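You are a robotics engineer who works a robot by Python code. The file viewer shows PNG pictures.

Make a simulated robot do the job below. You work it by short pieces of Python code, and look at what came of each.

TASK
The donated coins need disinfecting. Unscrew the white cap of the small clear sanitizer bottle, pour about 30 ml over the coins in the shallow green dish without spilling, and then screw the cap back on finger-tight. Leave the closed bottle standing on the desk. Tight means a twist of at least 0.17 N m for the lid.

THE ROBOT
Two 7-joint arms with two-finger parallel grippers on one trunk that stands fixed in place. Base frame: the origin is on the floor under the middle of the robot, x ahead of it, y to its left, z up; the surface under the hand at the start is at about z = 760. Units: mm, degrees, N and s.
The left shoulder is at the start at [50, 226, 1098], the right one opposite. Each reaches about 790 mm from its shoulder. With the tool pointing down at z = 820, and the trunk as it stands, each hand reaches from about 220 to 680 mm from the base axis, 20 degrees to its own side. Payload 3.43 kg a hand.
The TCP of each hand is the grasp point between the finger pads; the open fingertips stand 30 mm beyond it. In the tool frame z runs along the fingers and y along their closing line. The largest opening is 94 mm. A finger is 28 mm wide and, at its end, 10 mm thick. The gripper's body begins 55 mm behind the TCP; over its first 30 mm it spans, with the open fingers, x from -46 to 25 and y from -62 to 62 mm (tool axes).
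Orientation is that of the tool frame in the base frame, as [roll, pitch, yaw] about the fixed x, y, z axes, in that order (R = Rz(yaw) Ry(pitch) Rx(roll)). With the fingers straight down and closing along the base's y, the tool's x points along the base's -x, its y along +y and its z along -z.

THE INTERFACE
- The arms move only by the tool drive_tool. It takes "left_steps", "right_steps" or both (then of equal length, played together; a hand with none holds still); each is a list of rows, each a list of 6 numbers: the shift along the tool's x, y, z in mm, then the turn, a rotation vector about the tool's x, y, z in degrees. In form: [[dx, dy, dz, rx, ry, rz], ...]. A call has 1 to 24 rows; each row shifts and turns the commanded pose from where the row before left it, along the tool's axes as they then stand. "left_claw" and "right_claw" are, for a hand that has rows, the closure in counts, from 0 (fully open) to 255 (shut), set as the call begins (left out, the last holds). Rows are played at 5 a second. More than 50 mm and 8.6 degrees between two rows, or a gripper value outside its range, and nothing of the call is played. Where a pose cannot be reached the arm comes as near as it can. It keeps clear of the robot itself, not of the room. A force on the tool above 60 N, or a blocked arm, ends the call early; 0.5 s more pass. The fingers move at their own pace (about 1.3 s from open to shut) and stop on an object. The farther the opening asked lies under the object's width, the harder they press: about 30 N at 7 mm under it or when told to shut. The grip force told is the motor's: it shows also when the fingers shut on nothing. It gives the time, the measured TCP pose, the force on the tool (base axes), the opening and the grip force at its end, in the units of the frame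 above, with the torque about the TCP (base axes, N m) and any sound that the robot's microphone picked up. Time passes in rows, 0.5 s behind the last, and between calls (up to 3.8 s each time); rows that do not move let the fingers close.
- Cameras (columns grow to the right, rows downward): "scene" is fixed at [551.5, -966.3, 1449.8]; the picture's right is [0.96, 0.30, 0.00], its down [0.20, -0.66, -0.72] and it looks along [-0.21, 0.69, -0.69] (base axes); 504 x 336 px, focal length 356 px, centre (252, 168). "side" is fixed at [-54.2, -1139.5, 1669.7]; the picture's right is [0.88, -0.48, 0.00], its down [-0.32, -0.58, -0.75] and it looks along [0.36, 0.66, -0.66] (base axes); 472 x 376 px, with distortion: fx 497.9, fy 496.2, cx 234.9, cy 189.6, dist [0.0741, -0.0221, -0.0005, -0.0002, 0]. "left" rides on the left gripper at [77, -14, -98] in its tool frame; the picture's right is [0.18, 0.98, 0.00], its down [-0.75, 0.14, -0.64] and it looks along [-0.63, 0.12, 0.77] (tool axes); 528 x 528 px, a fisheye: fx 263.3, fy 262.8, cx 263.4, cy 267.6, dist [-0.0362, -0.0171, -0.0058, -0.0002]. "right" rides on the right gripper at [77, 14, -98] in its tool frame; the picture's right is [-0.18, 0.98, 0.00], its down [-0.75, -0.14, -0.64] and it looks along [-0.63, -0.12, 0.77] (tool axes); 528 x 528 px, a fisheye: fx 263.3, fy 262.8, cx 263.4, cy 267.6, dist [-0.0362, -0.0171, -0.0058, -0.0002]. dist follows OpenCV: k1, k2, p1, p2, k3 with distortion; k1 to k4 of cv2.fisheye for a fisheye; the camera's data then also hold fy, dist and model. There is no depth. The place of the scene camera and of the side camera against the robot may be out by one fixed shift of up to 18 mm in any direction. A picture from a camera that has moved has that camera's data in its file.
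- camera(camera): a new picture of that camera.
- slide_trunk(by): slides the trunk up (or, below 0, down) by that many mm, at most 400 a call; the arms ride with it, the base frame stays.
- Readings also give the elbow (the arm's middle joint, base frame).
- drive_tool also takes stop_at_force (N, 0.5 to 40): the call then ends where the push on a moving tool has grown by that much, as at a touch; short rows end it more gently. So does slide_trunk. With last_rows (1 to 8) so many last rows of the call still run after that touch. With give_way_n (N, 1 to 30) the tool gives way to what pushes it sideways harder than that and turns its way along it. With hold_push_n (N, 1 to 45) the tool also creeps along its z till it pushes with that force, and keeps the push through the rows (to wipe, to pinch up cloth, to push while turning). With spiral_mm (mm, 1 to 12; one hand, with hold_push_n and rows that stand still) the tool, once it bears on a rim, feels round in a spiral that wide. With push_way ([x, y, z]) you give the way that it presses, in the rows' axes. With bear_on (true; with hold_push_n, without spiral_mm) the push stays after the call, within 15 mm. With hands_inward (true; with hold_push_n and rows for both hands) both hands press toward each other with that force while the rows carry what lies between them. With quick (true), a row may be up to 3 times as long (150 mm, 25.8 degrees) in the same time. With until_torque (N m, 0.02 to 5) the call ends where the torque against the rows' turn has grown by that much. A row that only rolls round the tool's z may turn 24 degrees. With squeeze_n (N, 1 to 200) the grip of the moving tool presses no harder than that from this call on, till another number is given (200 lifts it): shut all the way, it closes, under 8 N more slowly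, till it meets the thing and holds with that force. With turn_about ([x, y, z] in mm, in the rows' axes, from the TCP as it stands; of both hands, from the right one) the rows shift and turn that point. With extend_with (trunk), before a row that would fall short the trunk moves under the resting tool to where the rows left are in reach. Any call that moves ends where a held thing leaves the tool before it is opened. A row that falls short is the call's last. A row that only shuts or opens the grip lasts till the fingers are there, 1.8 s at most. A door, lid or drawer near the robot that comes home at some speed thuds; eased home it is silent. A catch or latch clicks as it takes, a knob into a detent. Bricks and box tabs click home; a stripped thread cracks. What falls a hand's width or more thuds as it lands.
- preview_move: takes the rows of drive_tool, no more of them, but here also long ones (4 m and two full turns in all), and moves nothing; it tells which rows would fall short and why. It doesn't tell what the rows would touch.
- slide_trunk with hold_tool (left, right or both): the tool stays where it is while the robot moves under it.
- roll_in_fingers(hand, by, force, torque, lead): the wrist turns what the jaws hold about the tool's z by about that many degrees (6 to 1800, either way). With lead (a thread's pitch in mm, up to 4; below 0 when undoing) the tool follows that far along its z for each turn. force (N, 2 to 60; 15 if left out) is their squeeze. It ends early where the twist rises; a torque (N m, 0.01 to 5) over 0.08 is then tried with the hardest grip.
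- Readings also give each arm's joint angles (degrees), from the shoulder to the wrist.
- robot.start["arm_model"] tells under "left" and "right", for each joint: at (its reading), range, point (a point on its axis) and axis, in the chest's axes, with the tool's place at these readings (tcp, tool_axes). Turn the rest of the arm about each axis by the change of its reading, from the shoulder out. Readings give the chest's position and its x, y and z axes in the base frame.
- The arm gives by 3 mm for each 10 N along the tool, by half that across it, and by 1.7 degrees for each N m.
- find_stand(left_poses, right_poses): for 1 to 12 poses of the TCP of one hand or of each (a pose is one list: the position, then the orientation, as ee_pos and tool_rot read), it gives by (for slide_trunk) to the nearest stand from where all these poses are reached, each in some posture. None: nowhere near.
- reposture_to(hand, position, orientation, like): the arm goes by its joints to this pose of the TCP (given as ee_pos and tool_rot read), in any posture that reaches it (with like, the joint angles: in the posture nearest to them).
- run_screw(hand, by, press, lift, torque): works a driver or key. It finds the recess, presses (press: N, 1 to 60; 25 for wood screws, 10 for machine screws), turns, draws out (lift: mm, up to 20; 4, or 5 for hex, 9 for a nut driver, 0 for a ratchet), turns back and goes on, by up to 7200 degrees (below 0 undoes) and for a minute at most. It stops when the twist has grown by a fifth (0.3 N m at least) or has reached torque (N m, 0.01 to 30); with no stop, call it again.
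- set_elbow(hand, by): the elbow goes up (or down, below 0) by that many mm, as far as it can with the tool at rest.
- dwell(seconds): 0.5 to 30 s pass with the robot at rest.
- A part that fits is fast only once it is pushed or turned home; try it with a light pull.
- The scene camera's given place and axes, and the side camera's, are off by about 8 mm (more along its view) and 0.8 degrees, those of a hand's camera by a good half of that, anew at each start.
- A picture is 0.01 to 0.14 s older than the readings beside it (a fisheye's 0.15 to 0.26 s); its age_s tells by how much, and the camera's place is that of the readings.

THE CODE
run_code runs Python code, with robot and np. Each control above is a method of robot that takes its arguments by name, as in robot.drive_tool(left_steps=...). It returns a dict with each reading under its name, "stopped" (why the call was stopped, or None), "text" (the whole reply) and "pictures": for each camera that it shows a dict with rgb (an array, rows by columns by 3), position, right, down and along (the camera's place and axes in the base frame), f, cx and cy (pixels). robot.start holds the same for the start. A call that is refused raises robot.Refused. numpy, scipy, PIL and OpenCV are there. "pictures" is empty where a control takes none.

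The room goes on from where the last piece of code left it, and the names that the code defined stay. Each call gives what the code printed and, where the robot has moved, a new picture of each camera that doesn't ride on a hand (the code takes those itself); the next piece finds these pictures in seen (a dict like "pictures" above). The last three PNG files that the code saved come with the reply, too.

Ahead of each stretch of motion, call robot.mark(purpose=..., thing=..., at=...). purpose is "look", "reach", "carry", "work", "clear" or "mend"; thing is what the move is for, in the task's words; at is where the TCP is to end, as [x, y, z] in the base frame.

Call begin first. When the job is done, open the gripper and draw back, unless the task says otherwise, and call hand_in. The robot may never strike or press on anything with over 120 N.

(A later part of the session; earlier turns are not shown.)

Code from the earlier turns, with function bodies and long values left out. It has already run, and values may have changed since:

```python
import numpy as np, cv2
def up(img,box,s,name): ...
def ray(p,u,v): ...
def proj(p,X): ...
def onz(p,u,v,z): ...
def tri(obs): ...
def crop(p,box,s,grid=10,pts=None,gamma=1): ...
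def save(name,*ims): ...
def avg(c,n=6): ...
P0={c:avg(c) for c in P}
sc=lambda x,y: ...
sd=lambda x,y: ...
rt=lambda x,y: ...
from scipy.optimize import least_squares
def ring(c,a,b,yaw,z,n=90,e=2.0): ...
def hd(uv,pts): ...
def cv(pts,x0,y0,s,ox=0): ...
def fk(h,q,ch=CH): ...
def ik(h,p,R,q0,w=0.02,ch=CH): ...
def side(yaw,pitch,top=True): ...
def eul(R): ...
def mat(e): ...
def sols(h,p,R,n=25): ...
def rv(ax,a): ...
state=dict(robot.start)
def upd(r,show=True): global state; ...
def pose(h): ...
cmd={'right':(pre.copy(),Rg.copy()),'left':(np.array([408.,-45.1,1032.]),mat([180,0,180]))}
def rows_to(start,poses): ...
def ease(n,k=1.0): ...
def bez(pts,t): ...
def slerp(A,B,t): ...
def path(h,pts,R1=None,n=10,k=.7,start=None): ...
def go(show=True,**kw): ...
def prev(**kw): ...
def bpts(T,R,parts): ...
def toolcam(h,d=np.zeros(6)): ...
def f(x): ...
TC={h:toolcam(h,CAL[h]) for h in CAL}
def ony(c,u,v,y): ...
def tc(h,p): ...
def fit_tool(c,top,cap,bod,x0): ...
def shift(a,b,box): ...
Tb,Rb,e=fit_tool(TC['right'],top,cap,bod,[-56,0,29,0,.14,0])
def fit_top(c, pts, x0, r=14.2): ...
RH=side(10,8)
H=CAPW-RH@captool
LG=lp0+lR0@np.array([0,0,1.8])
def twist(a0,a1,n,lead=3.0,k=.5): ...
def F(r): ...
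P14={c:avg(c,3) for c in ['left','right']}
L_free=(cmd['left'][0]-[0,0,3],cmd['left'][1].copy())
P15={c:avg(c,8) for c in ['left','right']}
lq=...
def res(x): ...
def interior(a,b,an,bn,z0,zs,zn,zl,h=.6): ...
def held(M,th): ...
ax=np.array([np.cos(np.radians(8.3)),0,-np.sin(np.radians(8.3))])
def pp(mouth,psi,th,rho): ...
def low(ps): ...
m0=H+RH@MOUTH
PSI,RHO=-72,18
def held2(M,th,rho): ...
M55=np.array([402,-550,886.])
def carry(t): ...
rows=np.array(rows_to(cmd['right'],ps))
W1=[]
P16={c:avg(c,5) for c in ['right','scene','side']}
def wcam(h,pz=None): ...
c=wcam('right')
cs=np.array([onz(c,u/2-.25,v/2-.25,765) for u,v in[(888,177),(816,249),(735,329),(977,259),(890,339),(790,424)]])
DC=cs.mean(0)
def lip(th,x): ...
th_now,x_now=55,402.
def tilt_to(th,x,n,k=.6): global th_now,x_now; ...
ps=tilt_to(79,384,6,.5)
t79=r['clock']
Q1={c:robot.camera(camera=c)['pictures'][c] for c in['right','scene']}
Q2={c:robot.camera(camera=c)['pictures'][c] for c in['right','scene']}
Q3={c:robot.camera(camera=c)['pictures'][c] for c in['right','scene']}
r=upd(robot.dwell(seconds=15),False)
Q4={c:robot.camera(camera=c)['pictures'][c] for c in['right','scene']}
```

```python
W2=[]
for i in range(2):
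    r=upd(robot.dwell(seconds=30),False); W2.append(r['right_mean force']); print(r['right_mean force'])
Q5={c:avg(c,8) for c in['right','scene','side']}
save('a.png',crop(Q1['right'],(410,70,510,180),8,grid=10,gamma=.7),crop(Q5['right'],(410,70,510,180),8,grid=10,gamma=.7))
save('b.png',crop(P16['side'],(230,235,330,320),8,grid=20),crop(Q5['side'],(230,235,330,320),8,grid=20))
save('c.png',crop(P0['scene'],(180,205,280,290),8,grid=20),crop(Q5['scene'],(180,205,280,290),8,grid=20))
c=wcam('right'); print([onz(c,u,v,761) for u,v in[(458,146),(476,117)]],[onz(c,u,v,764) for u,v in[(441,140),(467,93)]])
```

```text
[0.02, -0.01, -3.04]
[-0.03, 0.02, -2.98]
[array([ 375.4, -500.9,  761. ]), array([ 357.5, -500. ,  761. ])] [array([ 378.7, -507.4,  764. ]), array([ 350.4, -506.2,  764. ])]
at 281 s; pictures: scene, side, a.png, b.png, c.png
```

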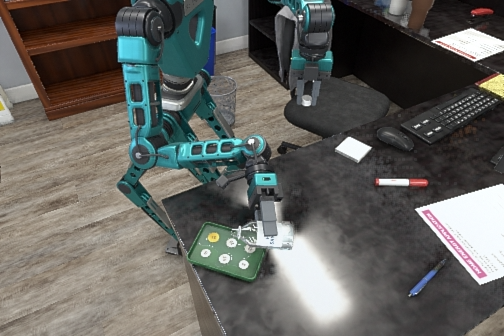

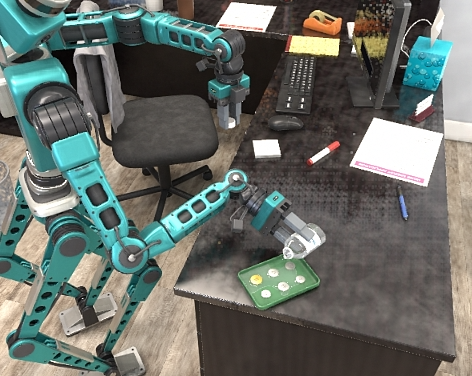

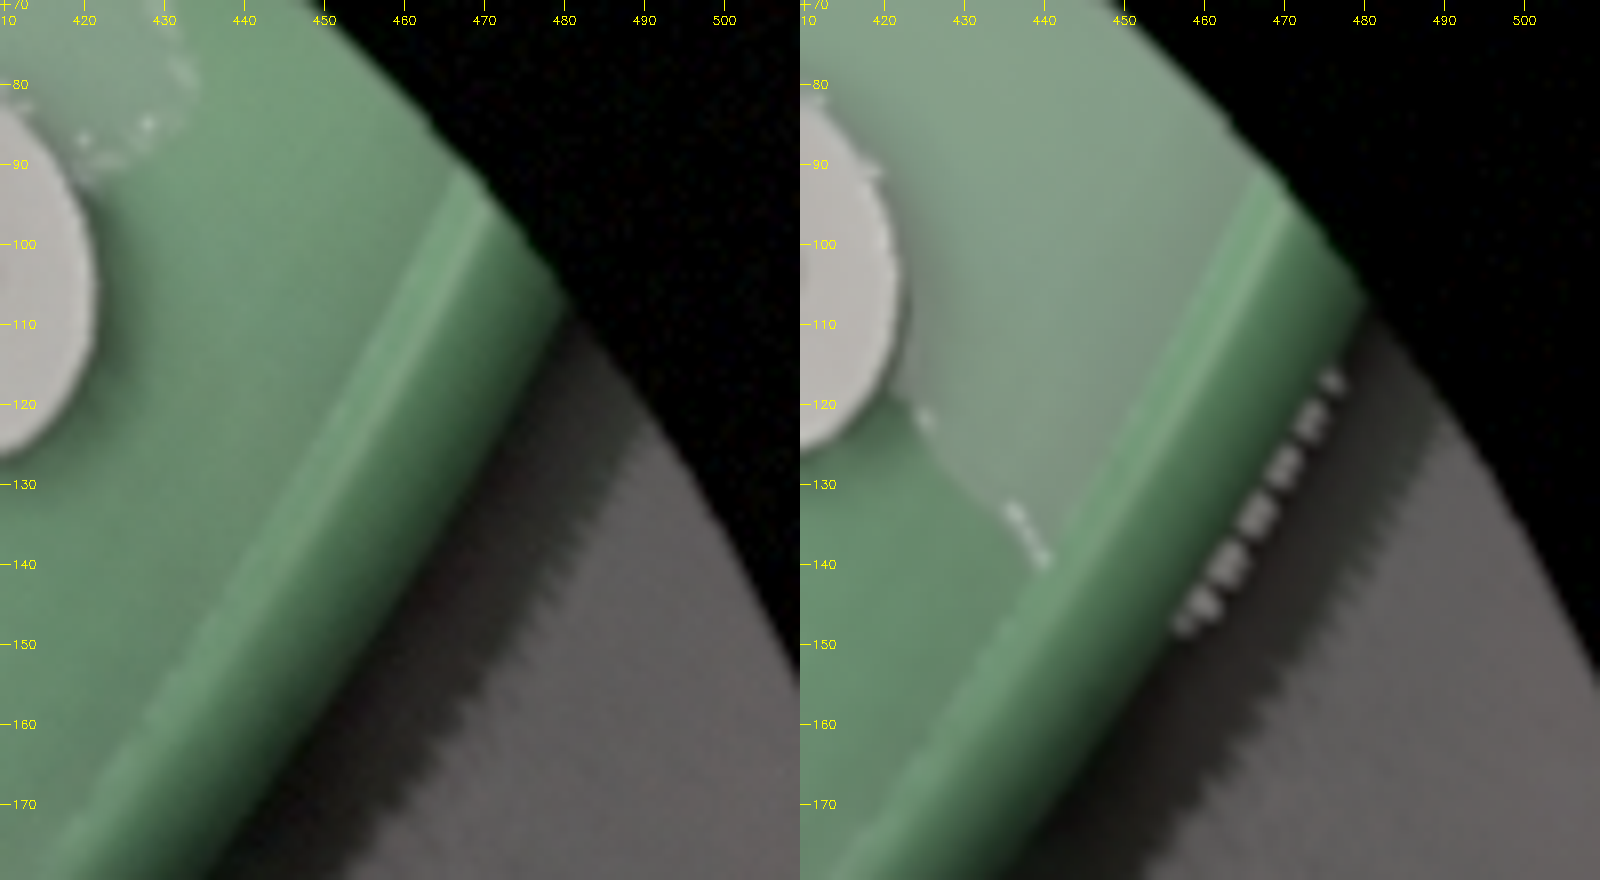

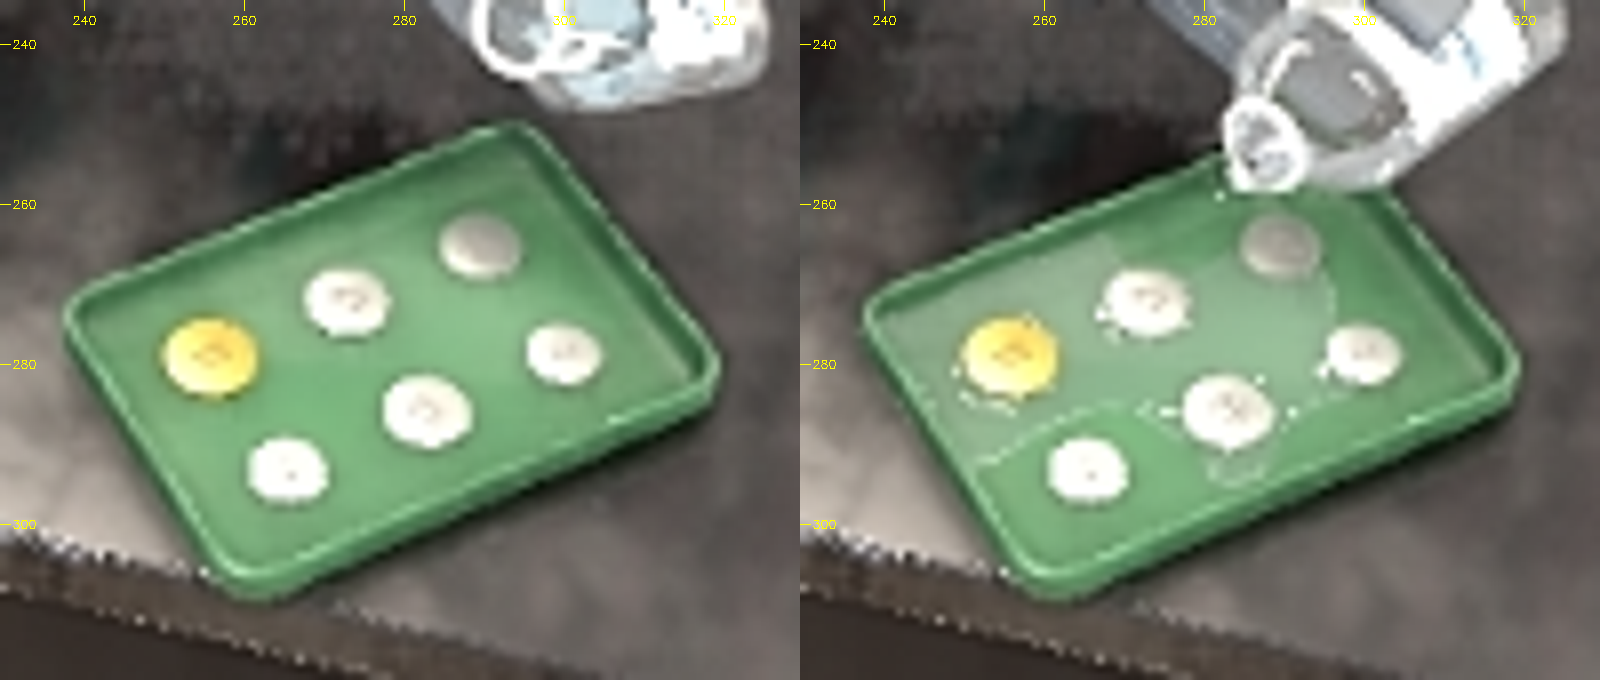

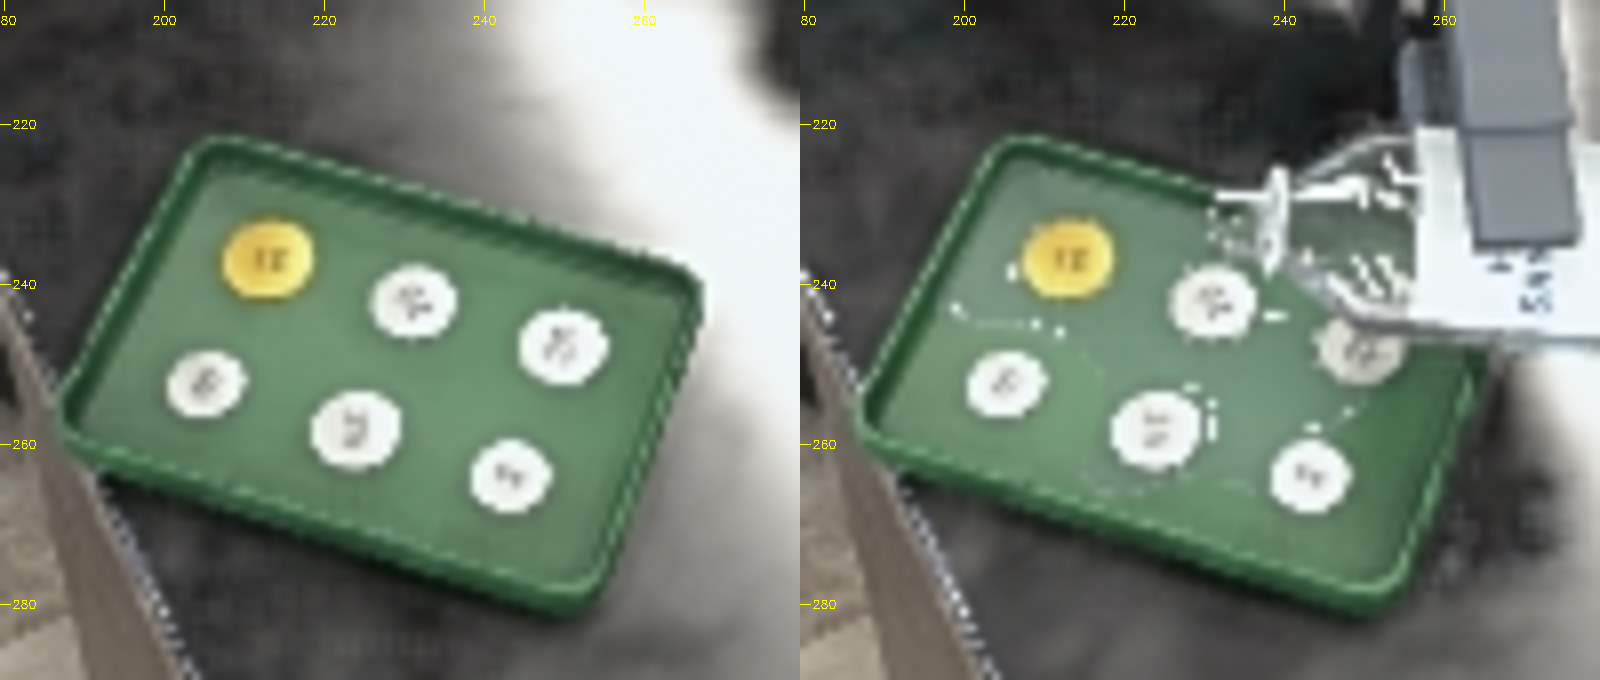

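```python
import datetime; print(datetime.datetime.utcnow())
WL=[]
for i in range(4):
    r=upd(robot.dwell(seconds=30),False); W2.append(r['right_mean force']); WL.append(r['left_mean force']); print(r['right_mean force'],r['left_mean force'])
w2=-np.mean(W2,0)[2]; print(round(w2,3),np.mean(WL,0)*100,'g out',round((3.148-w2)/9.81*1000,1))
print(state['right_tool_rot'], eul(cmd['right'][1]), np.degrees(np.arccos((pose('right')[1]@ax)[2])))
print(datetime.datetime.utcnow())
```

```text
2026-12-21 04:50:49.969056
[-0.01, -0.05, -2.95] [0.06, 0.01, -0.08]
[0.0, 0.04, -2.96] [0.01, 0.03, -0.06]
[-0.03, 0.0, -3.01] [-0.05, 0.0, -0.07]
[-0.03, 0.01, -2.97] [0.0, 0.01, -0.06]
2.985 [ 0.5  1.2 -6.8] g out 16.6
[-109.4, -8.3, -154.2] [-109.3   -8.3 -154. ] 79.03020549387753
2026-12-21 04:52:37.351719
at 401 s; pictures: scene, side
```

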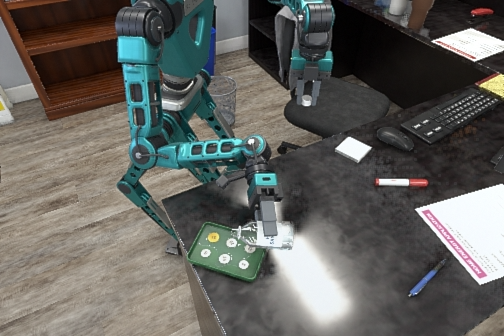

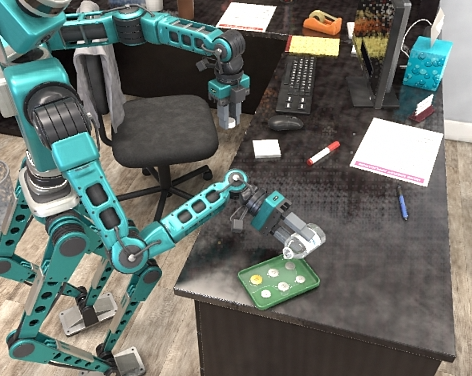

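```python
mA=lip(79,384); mB=np.array([357,-563,837.])
ps=[pp(mA+(mB-mA)*t,PSI,79+1.8*t,RHO) for t in ease(7,.8)]; print(low(ps[-1]))
robot.mark(purpose='work',thing='sanitizer over the coins',at=ps[-1][0].tolist())
r=go(right=ps,show=False)
Q1={c:robot.camera(camera=c)['pictures'][c] for c in['right','side']}
r=upd(robot.dwell(seconds=6),False)
W3=[]
for i in range(4):
    r=upd(robot.dwell(seconds=30),False); W3.append(r['right_mean force']); print(r['right_mean force'])
w3=-np.mean(W3,0)[2]; print('g out',round((3.148-w3)/9.81*1000,1),'tilt',np.degrees(np.arccos((pose('right')[1]@ax)[2])))
Q6={c:avg(c,5) for c in['right','side']}
save('a.png',crop(Q1['right'],(170,10,528,300),2,grid=50),crop(Q6['right'],(170,10,528,300),2,grid=50))
save('b.png',crop(Q1['side'],(230,235,330,320),8,grid=20),crop(Q6['side'],(230,235,330,320),8,grid=20))
```

```text
(788, 795)
[-0.02, 0.0, -2.96]
[0.01, -0.02, -2.91]
[0.02, -0.03, -2.89]
[0.02, 0.0, -2.9]
g out 23.8 tilt 80.44416875875804
at 529 s; pictures: scene, side, a.png, b.png
```

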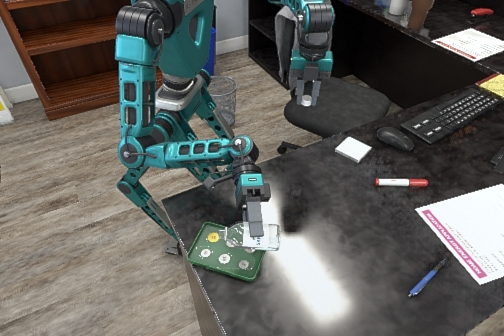

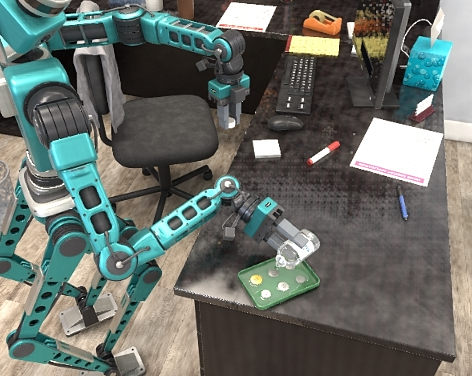

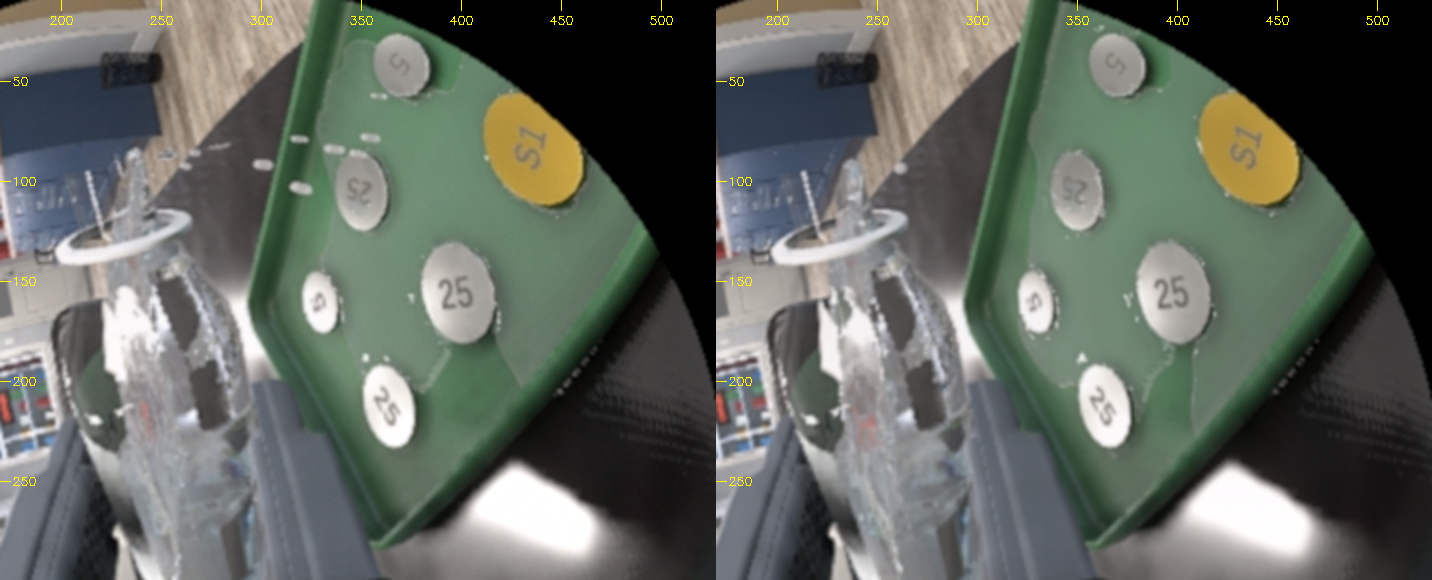

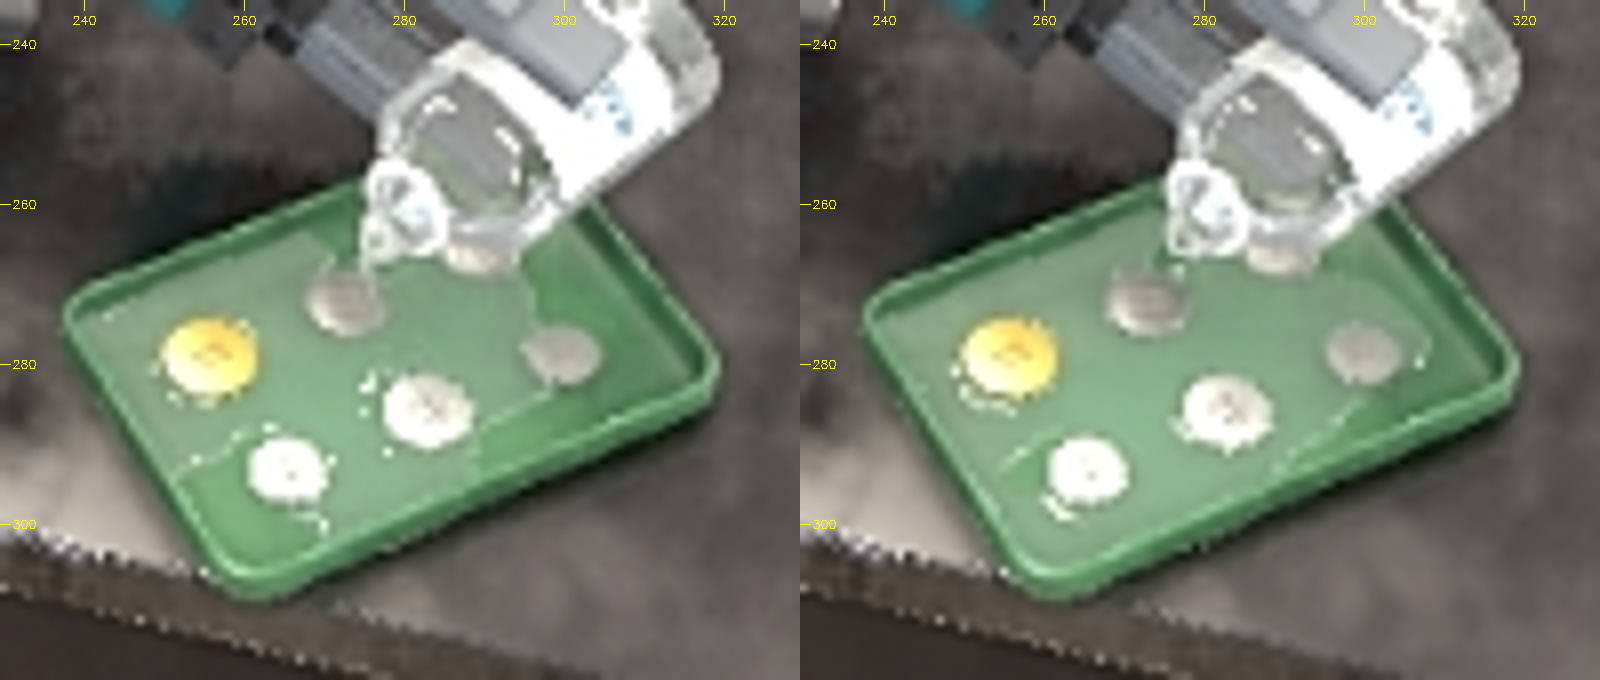

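```python
mC=np.array([402,-547,837.])
ps=[pp(mB+(mC-mB)*t,PSI,80.8+.5*t,RHO) for t in ease(10,.9)]; print(low(ps[-1]))
robot.mark(purpose='work',thing='sanitizer over the coins',at=ps[-1][0].tolist())
r=go(right=ps,show=False)
Q1={c:robot.camera(camera=c)['pictures'][c] for c in['right','side']}
r=upd(robot.dwell(seconds=6),False)
W4=[]
for i in range(4):
    r=upd(robot.dwell(seconds=30),False); W4.append(r['right_mean force']); print(r['right_mean force'])
w4=-np.mean(W4,0)[2]; print('g out',round((3.148-w4)/9.81*1000,1),'tilt',np.degrees(np.arccos((pose('right')[1]@ax)[2])))
Q7={c:avg(c,5) for c in['right','side']}
save('a.png',crop(Q1['right'],(170,10,528,300),2,grid=50),crop(Q7['right'],(170,10,528,300),2,grid=50))
save('b.png',crop(Q1['side'],(230,235,330,320),8,grid=20),crop(Q7['side'],(230,235,330,320),8,grid=20))
```

```text
(788, 796)
[0.05, 0.0, -2.82]
[0.05, 0.06, -2.77]
[0.01, 0.01, -2.81]
[0.0, 0.01, -2.81]
g out 35.2 tilt 81.16490978708804
at 658 s; pictures: scene, side, a.png, b.png
```

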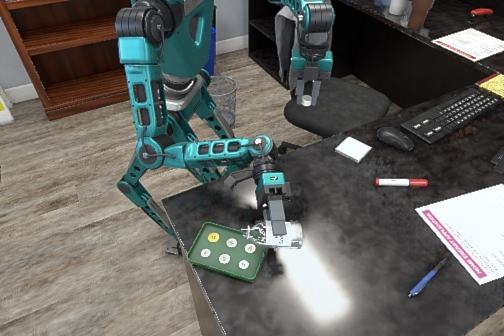

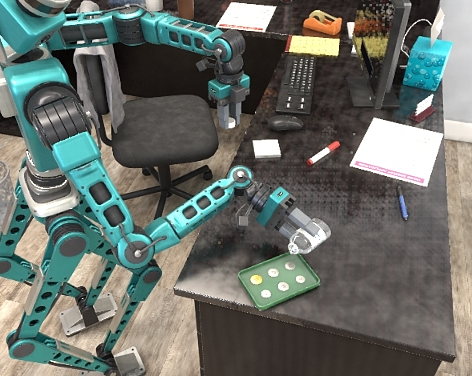

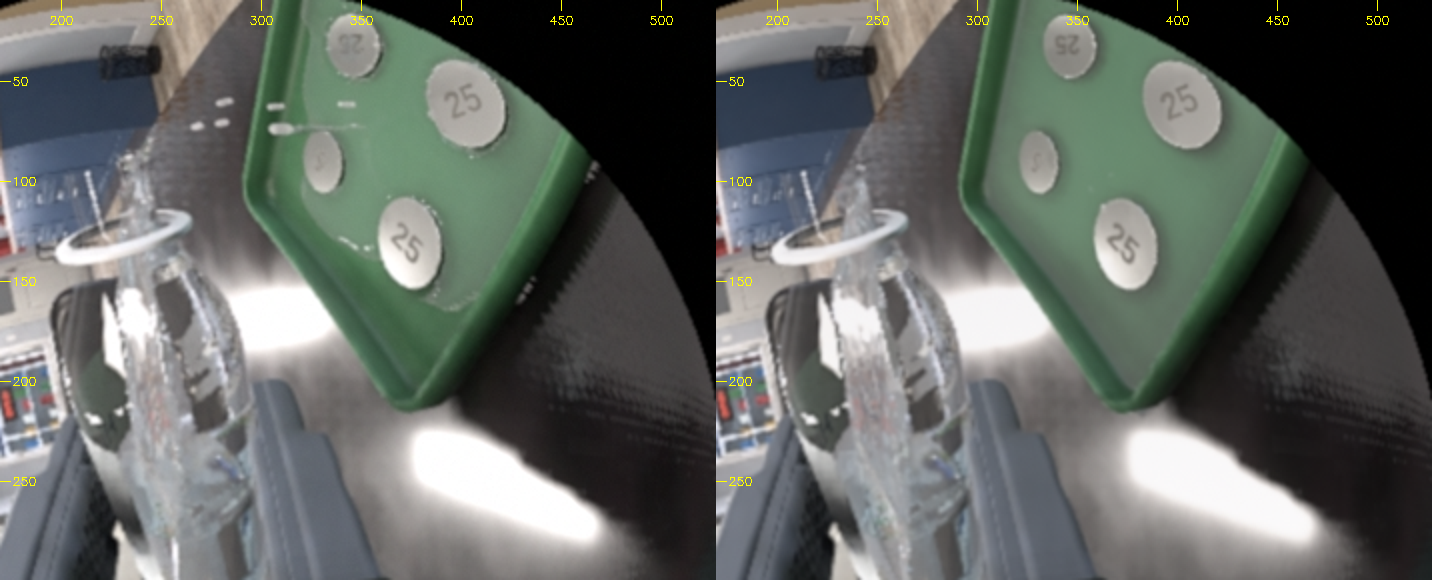

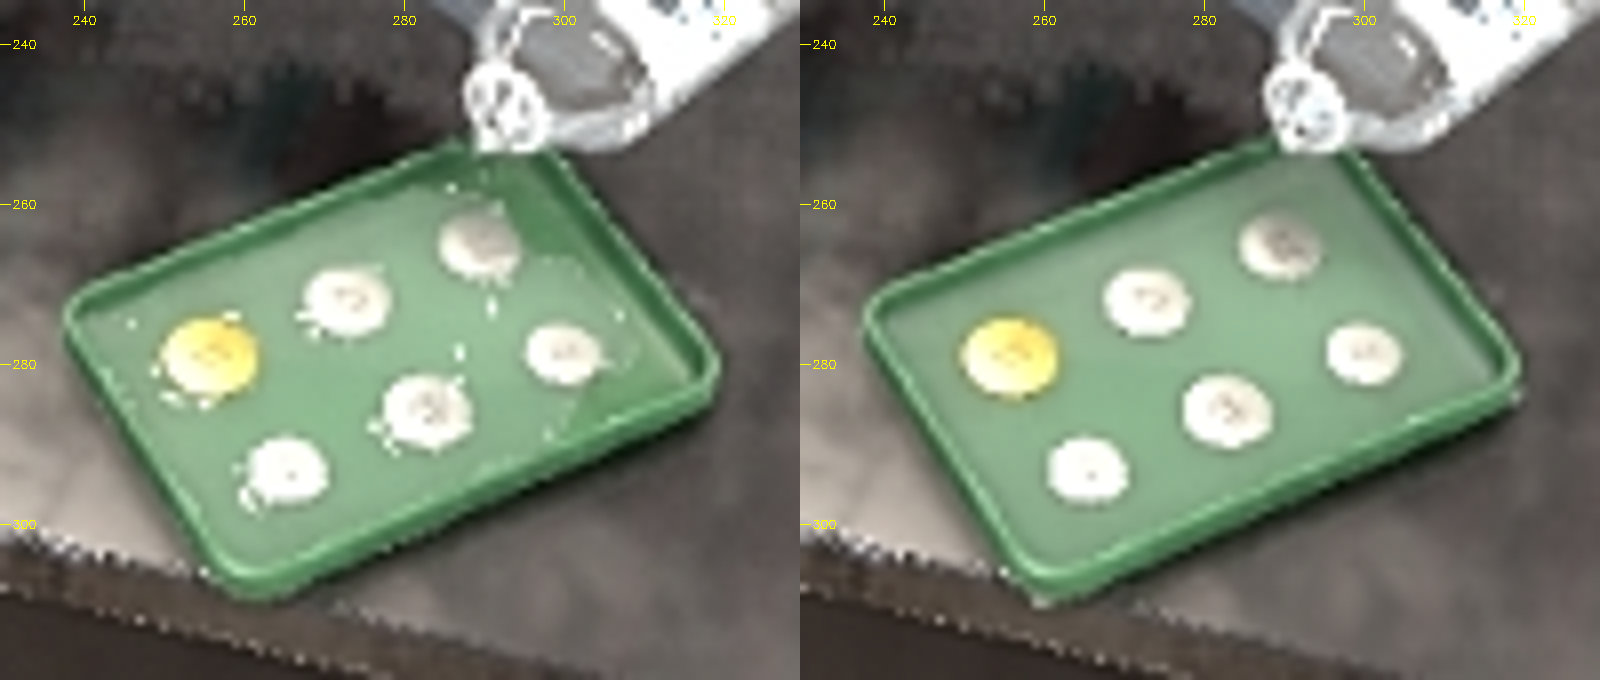

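```python
M50=np.array([402,-548,893.])
ps=[pp(mC+(M50-mC)*t,PSI,81.3+(50-81.3)*t,RHO) for t in ease(6,.4)]; print([low(p_) for p_ in ps])
robot.mark(purpose='carry',thing='sanitizer bottle',at=H.tolist())
def back(t):
    m=bez([m0,m0+[5,-120,3],[420,-470,960],M50],t)
    return pp(m,10+(PSI-10)*t,50*np.clip((t-.35)/.65,0,1)**1.5,RHO*t)
ps2=[back(1-t) for t in ease(20,.6)]; ps2[-1]=(H.copy(),RH.copy())
rows=np.array(rows_to(ps[-1],ps2)); print('max step',np.linalg.norm(rows[:,:3],axis=1).max(),np.linalg.norm(rows[:,3:],axis=1).max(),[low(p_)[1] for p_ in ps2])
assert np.linalg.norm(rows[:,3:],axis=1).max()<8.5
r=go(right=ps,show=False)
r=go(right=ps2)
r=upd(robot.dwell(seconds=2),False)
P17={c:avg(c,8) for c in ['left','right']}
save('a.png',crop(P15['right'],(150,0,330,330),4,grid=20,gamma=.8),crop(P17['right'],(150,0,330,330),4,grid=20,gamma=.8))
save('b.png',crop(P15['left'],(200,150,330,290),6,grid=10,gamma=.8),crop(P17['left'],(200,150,330,290),6,grid=10,gamma=.8))
print('collar R',shift(P15['right'],P17['right'],(192,112,272,145)),'cap R',shift(P15['right'],P17['right'],(168,8,250,62)),'collar L',shift(P15['left'],P17['left'],(234,181,284,209)),'cap L',shift(P15['left'],P17['left'],(240,215,284,272)))
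```

```text
[(790, 794), (792, 793), (795, 791), (798, 791), (803, 791), (806, 791)]
max step 24.93746735704089 7.914381721692327 [792, 792, 793, 793, 794, 794, 794, 793, 793, 792, 790, 789, 786, 783, 780, 778, 777, 776, 775, 775]
clock: 663.8
left_ee_pos: [464.8, -164.8, 959.0]
left_tool_rot: [180.0, 0.0, 100.1]
left_force: [-0.1, 0.5, -1.0]
left_ft_torque: [0.0, -0.03, 0.01]
left_width: 26.7
left_gripper_force: 30.2
left_joint angles: [96.2, -21.9, -88.8, 43.1, -85.2, 93.5, 165.2]
left_elbow: [322.3, 94.0, 1126.5]
right_ee_pos: [444.4, -168.2, 832.5]
right_tool_rot: [180.0, -81.9, 10.0]
right_force: [-0.2, 0.2, -2.6]
right_ft_torque: [-0.02, 0.06, 0.01]
right_width: 40.1
right_gripper_force: 30.1
right_joint angles: [8.3, 48.6, -51.4, 123.6, -46.2, -47.9, -93.8]
right_elbow: [92.3, -442.9, 888.3]
right joints allow a turn about the tool's z of: [240.0, -90.0]
trunk travel left (down, up): [-125.0, 142.0]
chest position: [0.4, -0.2, 1098.4]
chest axes: [[1.0, 0.0, -0.0002], [0.0, 1.0, 0.0001], [0.0002, -0.0001, 1.0]]
collar R (0.996, [-0.11999999731779099, 0.009999999776482582]) cap R (0.964, [4.300000190734863, 2.200000047683716]) collar L (0.937, [-0.20000000298023224, -0.9900000095367432]) cap L (0.997, [0.07000000029802322, 0.07000000029802322])
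at 666 s; pictures: scene, side, a.png, b.png
```

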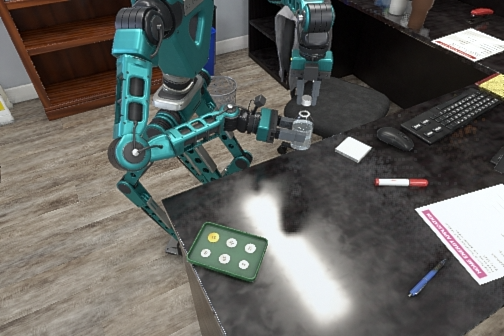

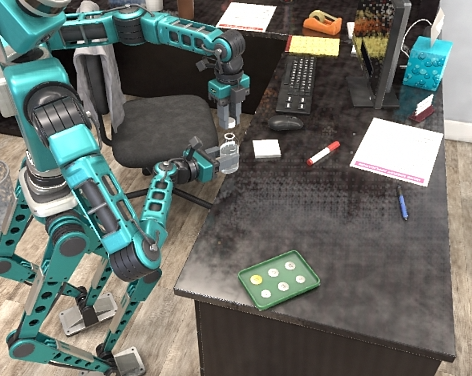

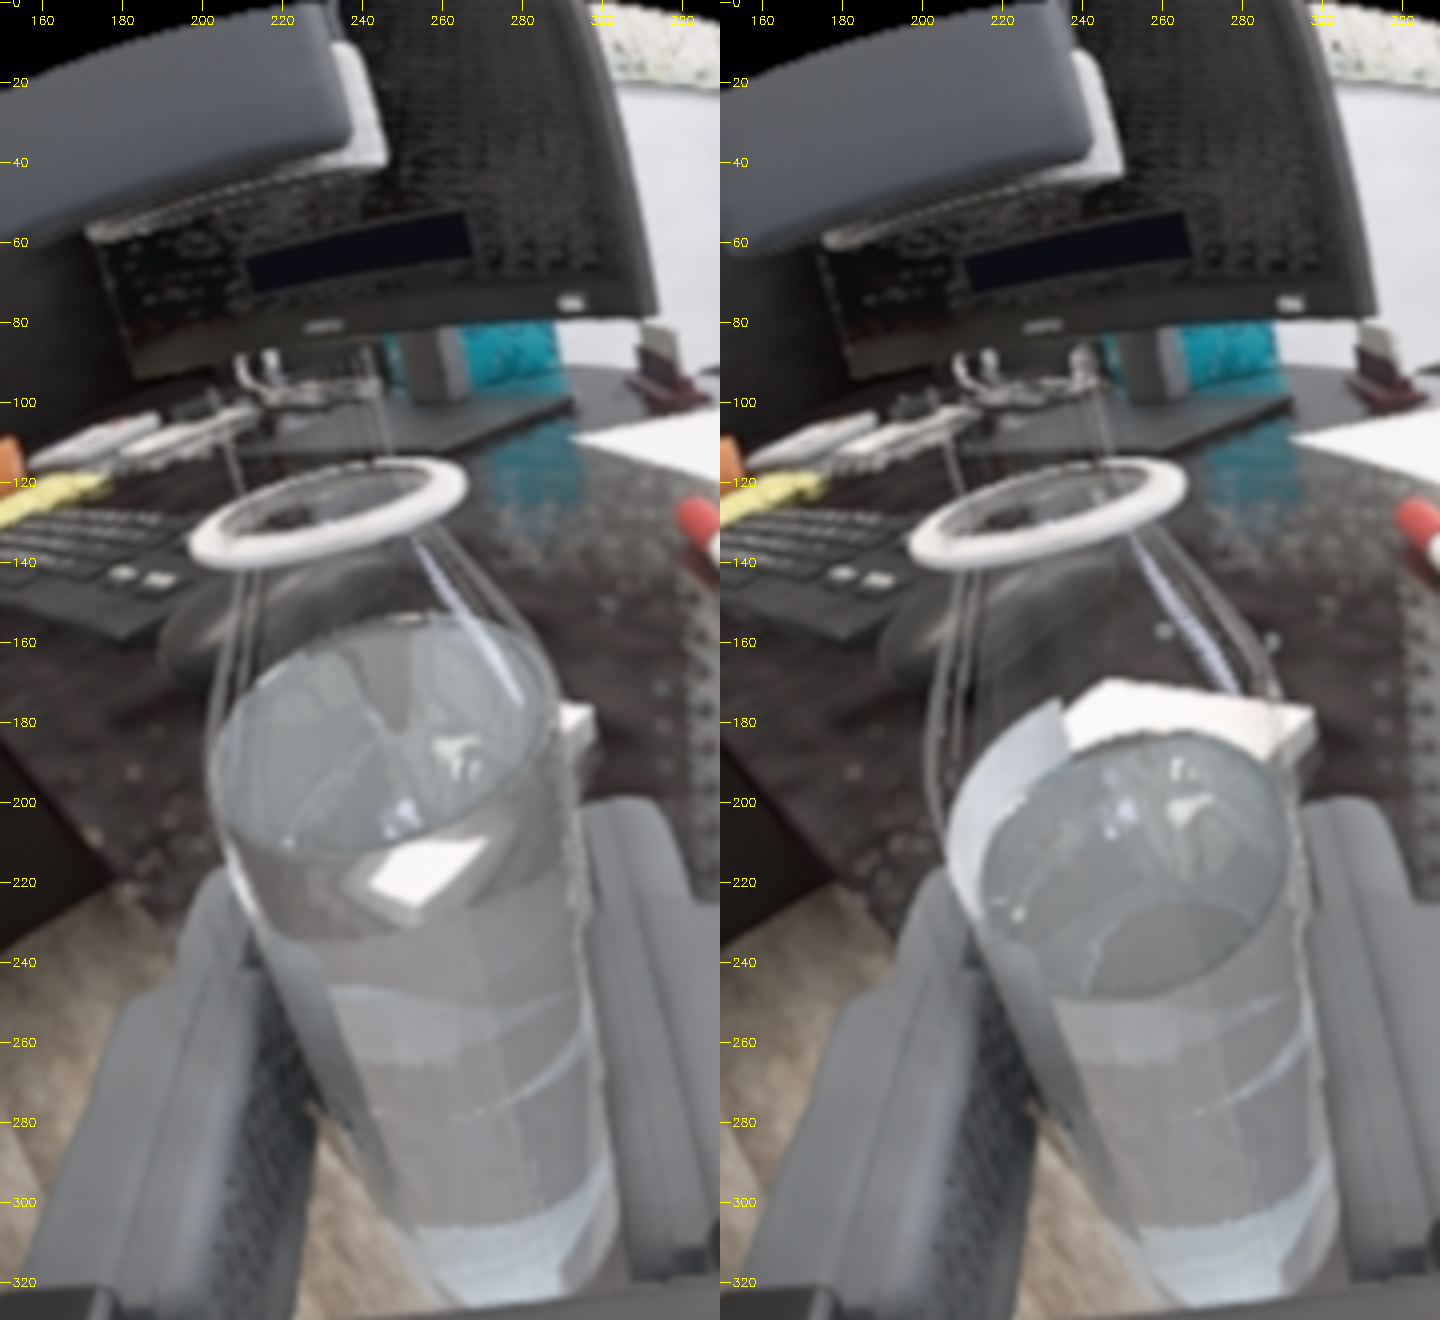

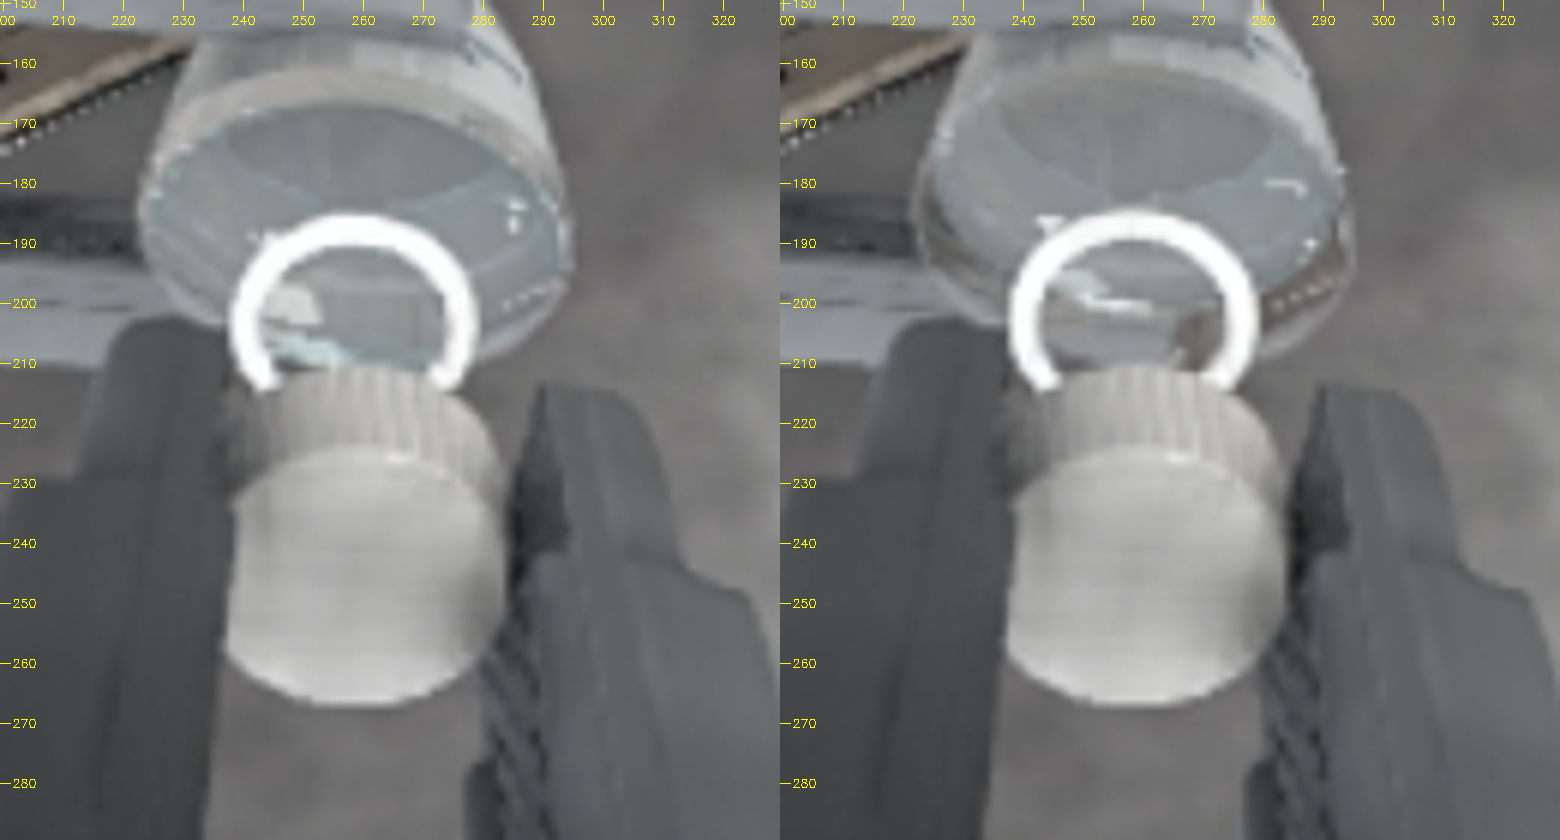

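```python
lq2=cv([(981,895),(995,840),(1040,785),(1110,742),(1185,731),(1250,755),(1288,820),(1280,885),(1240,945),(1170,987),(1095,999),(1030,978),(992,935)],150,0,4,720)
for nm,l in(('before',lq),('after',lq2)):
    s=least_squares(lambda x:np.r_[hd(proj(TC['right'],ring(x[3:5],x[0],x[1],0,x[2])@Rb.T+Tb),l),x[3]*2,x[4]*.5],[27,19,85,0,0]);print(nm,s.x,np.std(s.fun).round(2))
    if nm=='before': zb=s.x[2]
print('ml',np.pi*s.x[0]*s.x[1]*(zb-s.x[2])/1000)
# collar and cap in the left tool's frame
col=cv([(1008,320),(1020,265),(1060,225),(1130,207),(1200,228),(1245,270),(1260,320),(1245,380),(1020,370)],200,150,6,780)
capt=cv([(1030,492),(1080,455),(1140,445),(1220,470),(1275,530),(1282,590),(1245,665),(1190,698),(1130,706),(1060,690),(1015,655)],200,150,6,780)
for zz in (15,16,17):
    s3=least_squares(lambda x:hd(proj(TC['left'],ring(x[:2],x[2],x[2],0,zz)),capt),[0,0,14]); print('cap',zz,s3.x)
zc=16.3+19.8+(cmd['left'][0][2]-LG[2])-.9
s3=least_squares(lambda x:hd(proj(TC['left'],ring(x[:2],x[2],x[2],0,zc)),col),[0,0,14]); print('collar',zc,s3.x)
print(L_free[0],cmd['left'][0],LG)
```

```text
before [25.7 18.5 92.5  0.  -0.3] 0.49
after [26.2 18.8 73.5  0.  -0.2] 0.32
ml 29.31522390953458
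cap 15 [-1.  -0.1 13.6]
cap 16 [-1.7 -0.  13.7]
cap 17 [-2.4  0.1 13.8]
collar 68.17777777777775 [-1.9 -0.9 14.8]
[ 465.  -163.8  927.4] [ 465.  -163.8  957.4] [ 464.5 -163.9  924.4]
at 666 s; pictures: none, as the robot has not moved
```

```python
save('a.png',crop(P17['right'],(160,0,280,150),8,grid=10,gamma=.7))
tp,tR=pose('right'); cW=wcam('right',cmd['right'])
colR=cv([(908,540),(930,515),(1000,483),(1100,458),(1160,461),(1187,482),(1165,510),(1090,540),(990,567),(935,567)],150,0,4,720)
s=least_squares(lambda x:np.r_[hd(proj(cW,np.vstack([ring(x[:2],x[3],x[3],0,x[2]+d) for d in(-.5,.5)])),colR),(x[3]-14.4)*3],[462,-166,892,14.4]); print('collar',s.x,np.std(s.fun).round(2))
o=cW['position']; az=lambda v:np.degrees(np.arctan2(v[1],v[0]))
a_col=az(s.x[:3]-o); D=np.linalg.norm((s.x[:3]-o)[:2])
e1=az(ray(cW,175.6,59.5)[1]); e2=az(ray(cW,250.2,42.5)[1])
print('collar az',a_col,'cap az',(e1+e2)/2,'offset left mm',np.radians((e1+e2)/2-a_col)*D,'cap radius at that distance',D*np.sin(np.radians(abs(e1-e2)/2)))
e1=az(ray(cW,*cv([(160,450)],170,60,8)[0])[1]); e2=az(ray(cW,*cv([(748,350)],170,60,8)[0])[1])
print('when shut: cap az',(e1+e2)/2,'offset',np.radians((e1+e2)/2-a_col)*D,'radius',D*np.sin(np.radians(abs(e1-e2)/2)))
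```

```text
collar [ 463.2 -165.5  892.    14.4] 0.39
collar az 18.644951483063007 cap az 18.19977888288666 offset left mm -0.8160775042292087 cap radius at that distance 13.921212807888953
when shut: cap az 18.614295761061136 offset -0.05619718080520018 radius 14.315706124961439
at 666 s; pictures: a.png
```

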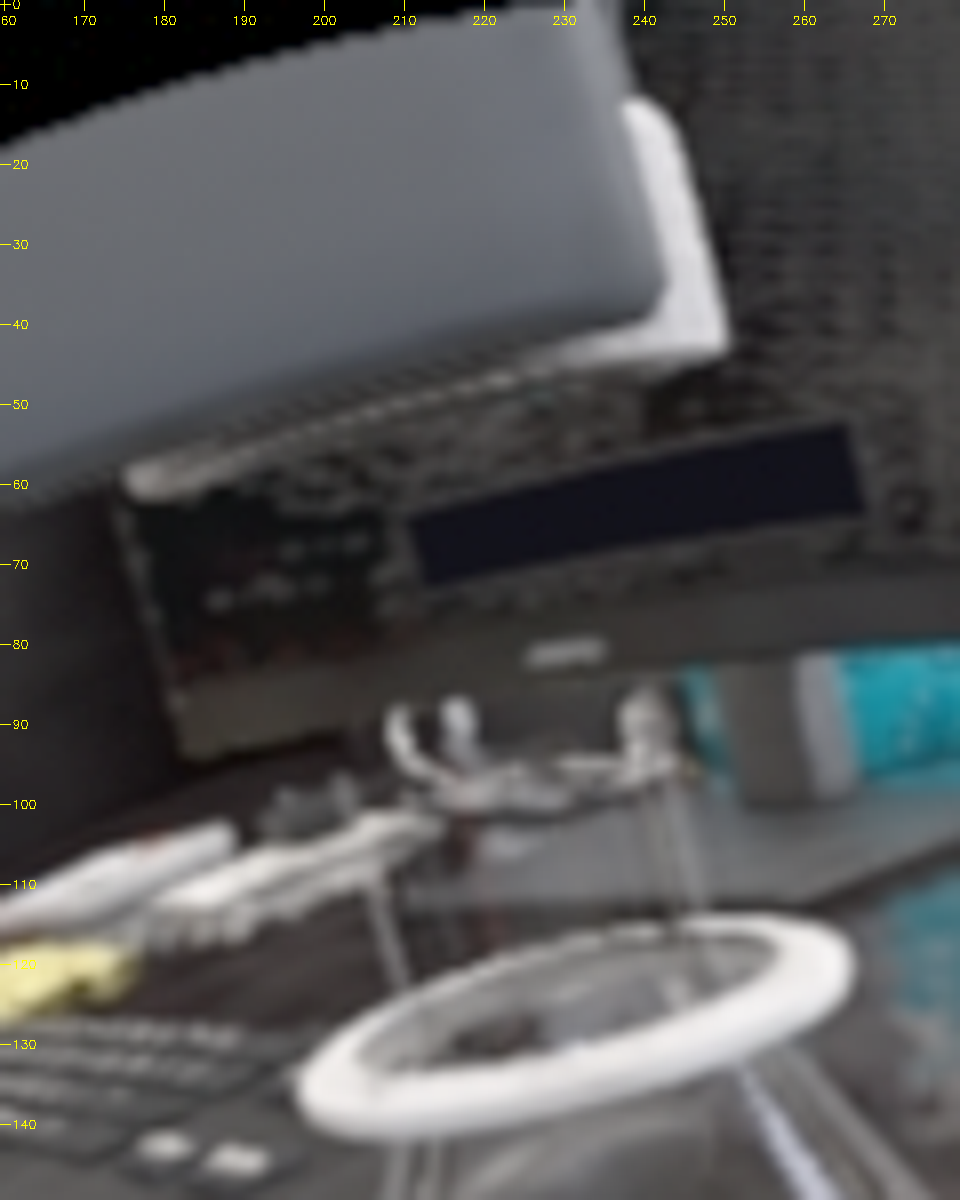

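```python
p,R=cmd['left']; corr=R@np.array([1.0,-.4,0])+[0,0,.9]
tgt=L_free[0]+corr
ps=[(tgt+[0,0,d],R) for d in (25,20,15,10,6,3,1.5,0,-1,-1.5,-1.5,-1.5)]
robot.mark(purpose='carry',thing='white cap',at=tgt.tolist())
r=go(left=ps,stop_at_force=4)
P18={c:avg(c,3) for c in ['left','right']}
save('a.png',crop(P14['right'],(150,40,310,170),5,grid=10),crop(P18['right'],(150,40,310,170),5,grid=10))
```

```text
clock: 668.3
left_ee_pos: [463.5, -163.1, 928.9]
left_tool_rot: [-179.9, 0.1, 100.0]
left_force: [-1.2, -0.2, 3.1]
left_mean force: [-0.71, -0.12, 3.51]
left_ft_torque: [-0.07, 0.11, 0.02]
left_width: 26.7
left_gripper_force: 29.7
left_joint angles: [93.2, -21.2, -90.7, 44.6, -86.4, 90.8, 165.8]
left_elbow: [324.9, 96.7, 1114.7]
right_ee_pos: [442.6, -168.5, 829.9]
right_tool_rot: [-179.6, -81.8, 9.7]
right_force: [1.0, 1.2, -5.9]
right_mean force: [0.59, 0.4, -5.49]
right_ft_torque: [0.04, 0.09, 0.03]
right_width: 40.1
right_gripper_force: 29.7
right_joint angles: [8.2, 48.5, -51.4, 123.6, -46.3, -47.9, -93.8]
right_elbow: [91.9, -442.7, 887.9]
left joints allow a turn about the tool's z of: [330.0, 0.0]
trunk travel left (down, up): [-125.0, 142.0]
chest position: [0.4, -0.2, 1098.4]
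chest axes: [[1.0, 0.0, -0.0002], [0.0, 1.0, 0.0001], [0.0002, -0.0001, 1.0]]
at 668 s; pictures: scene, side, a.png
```

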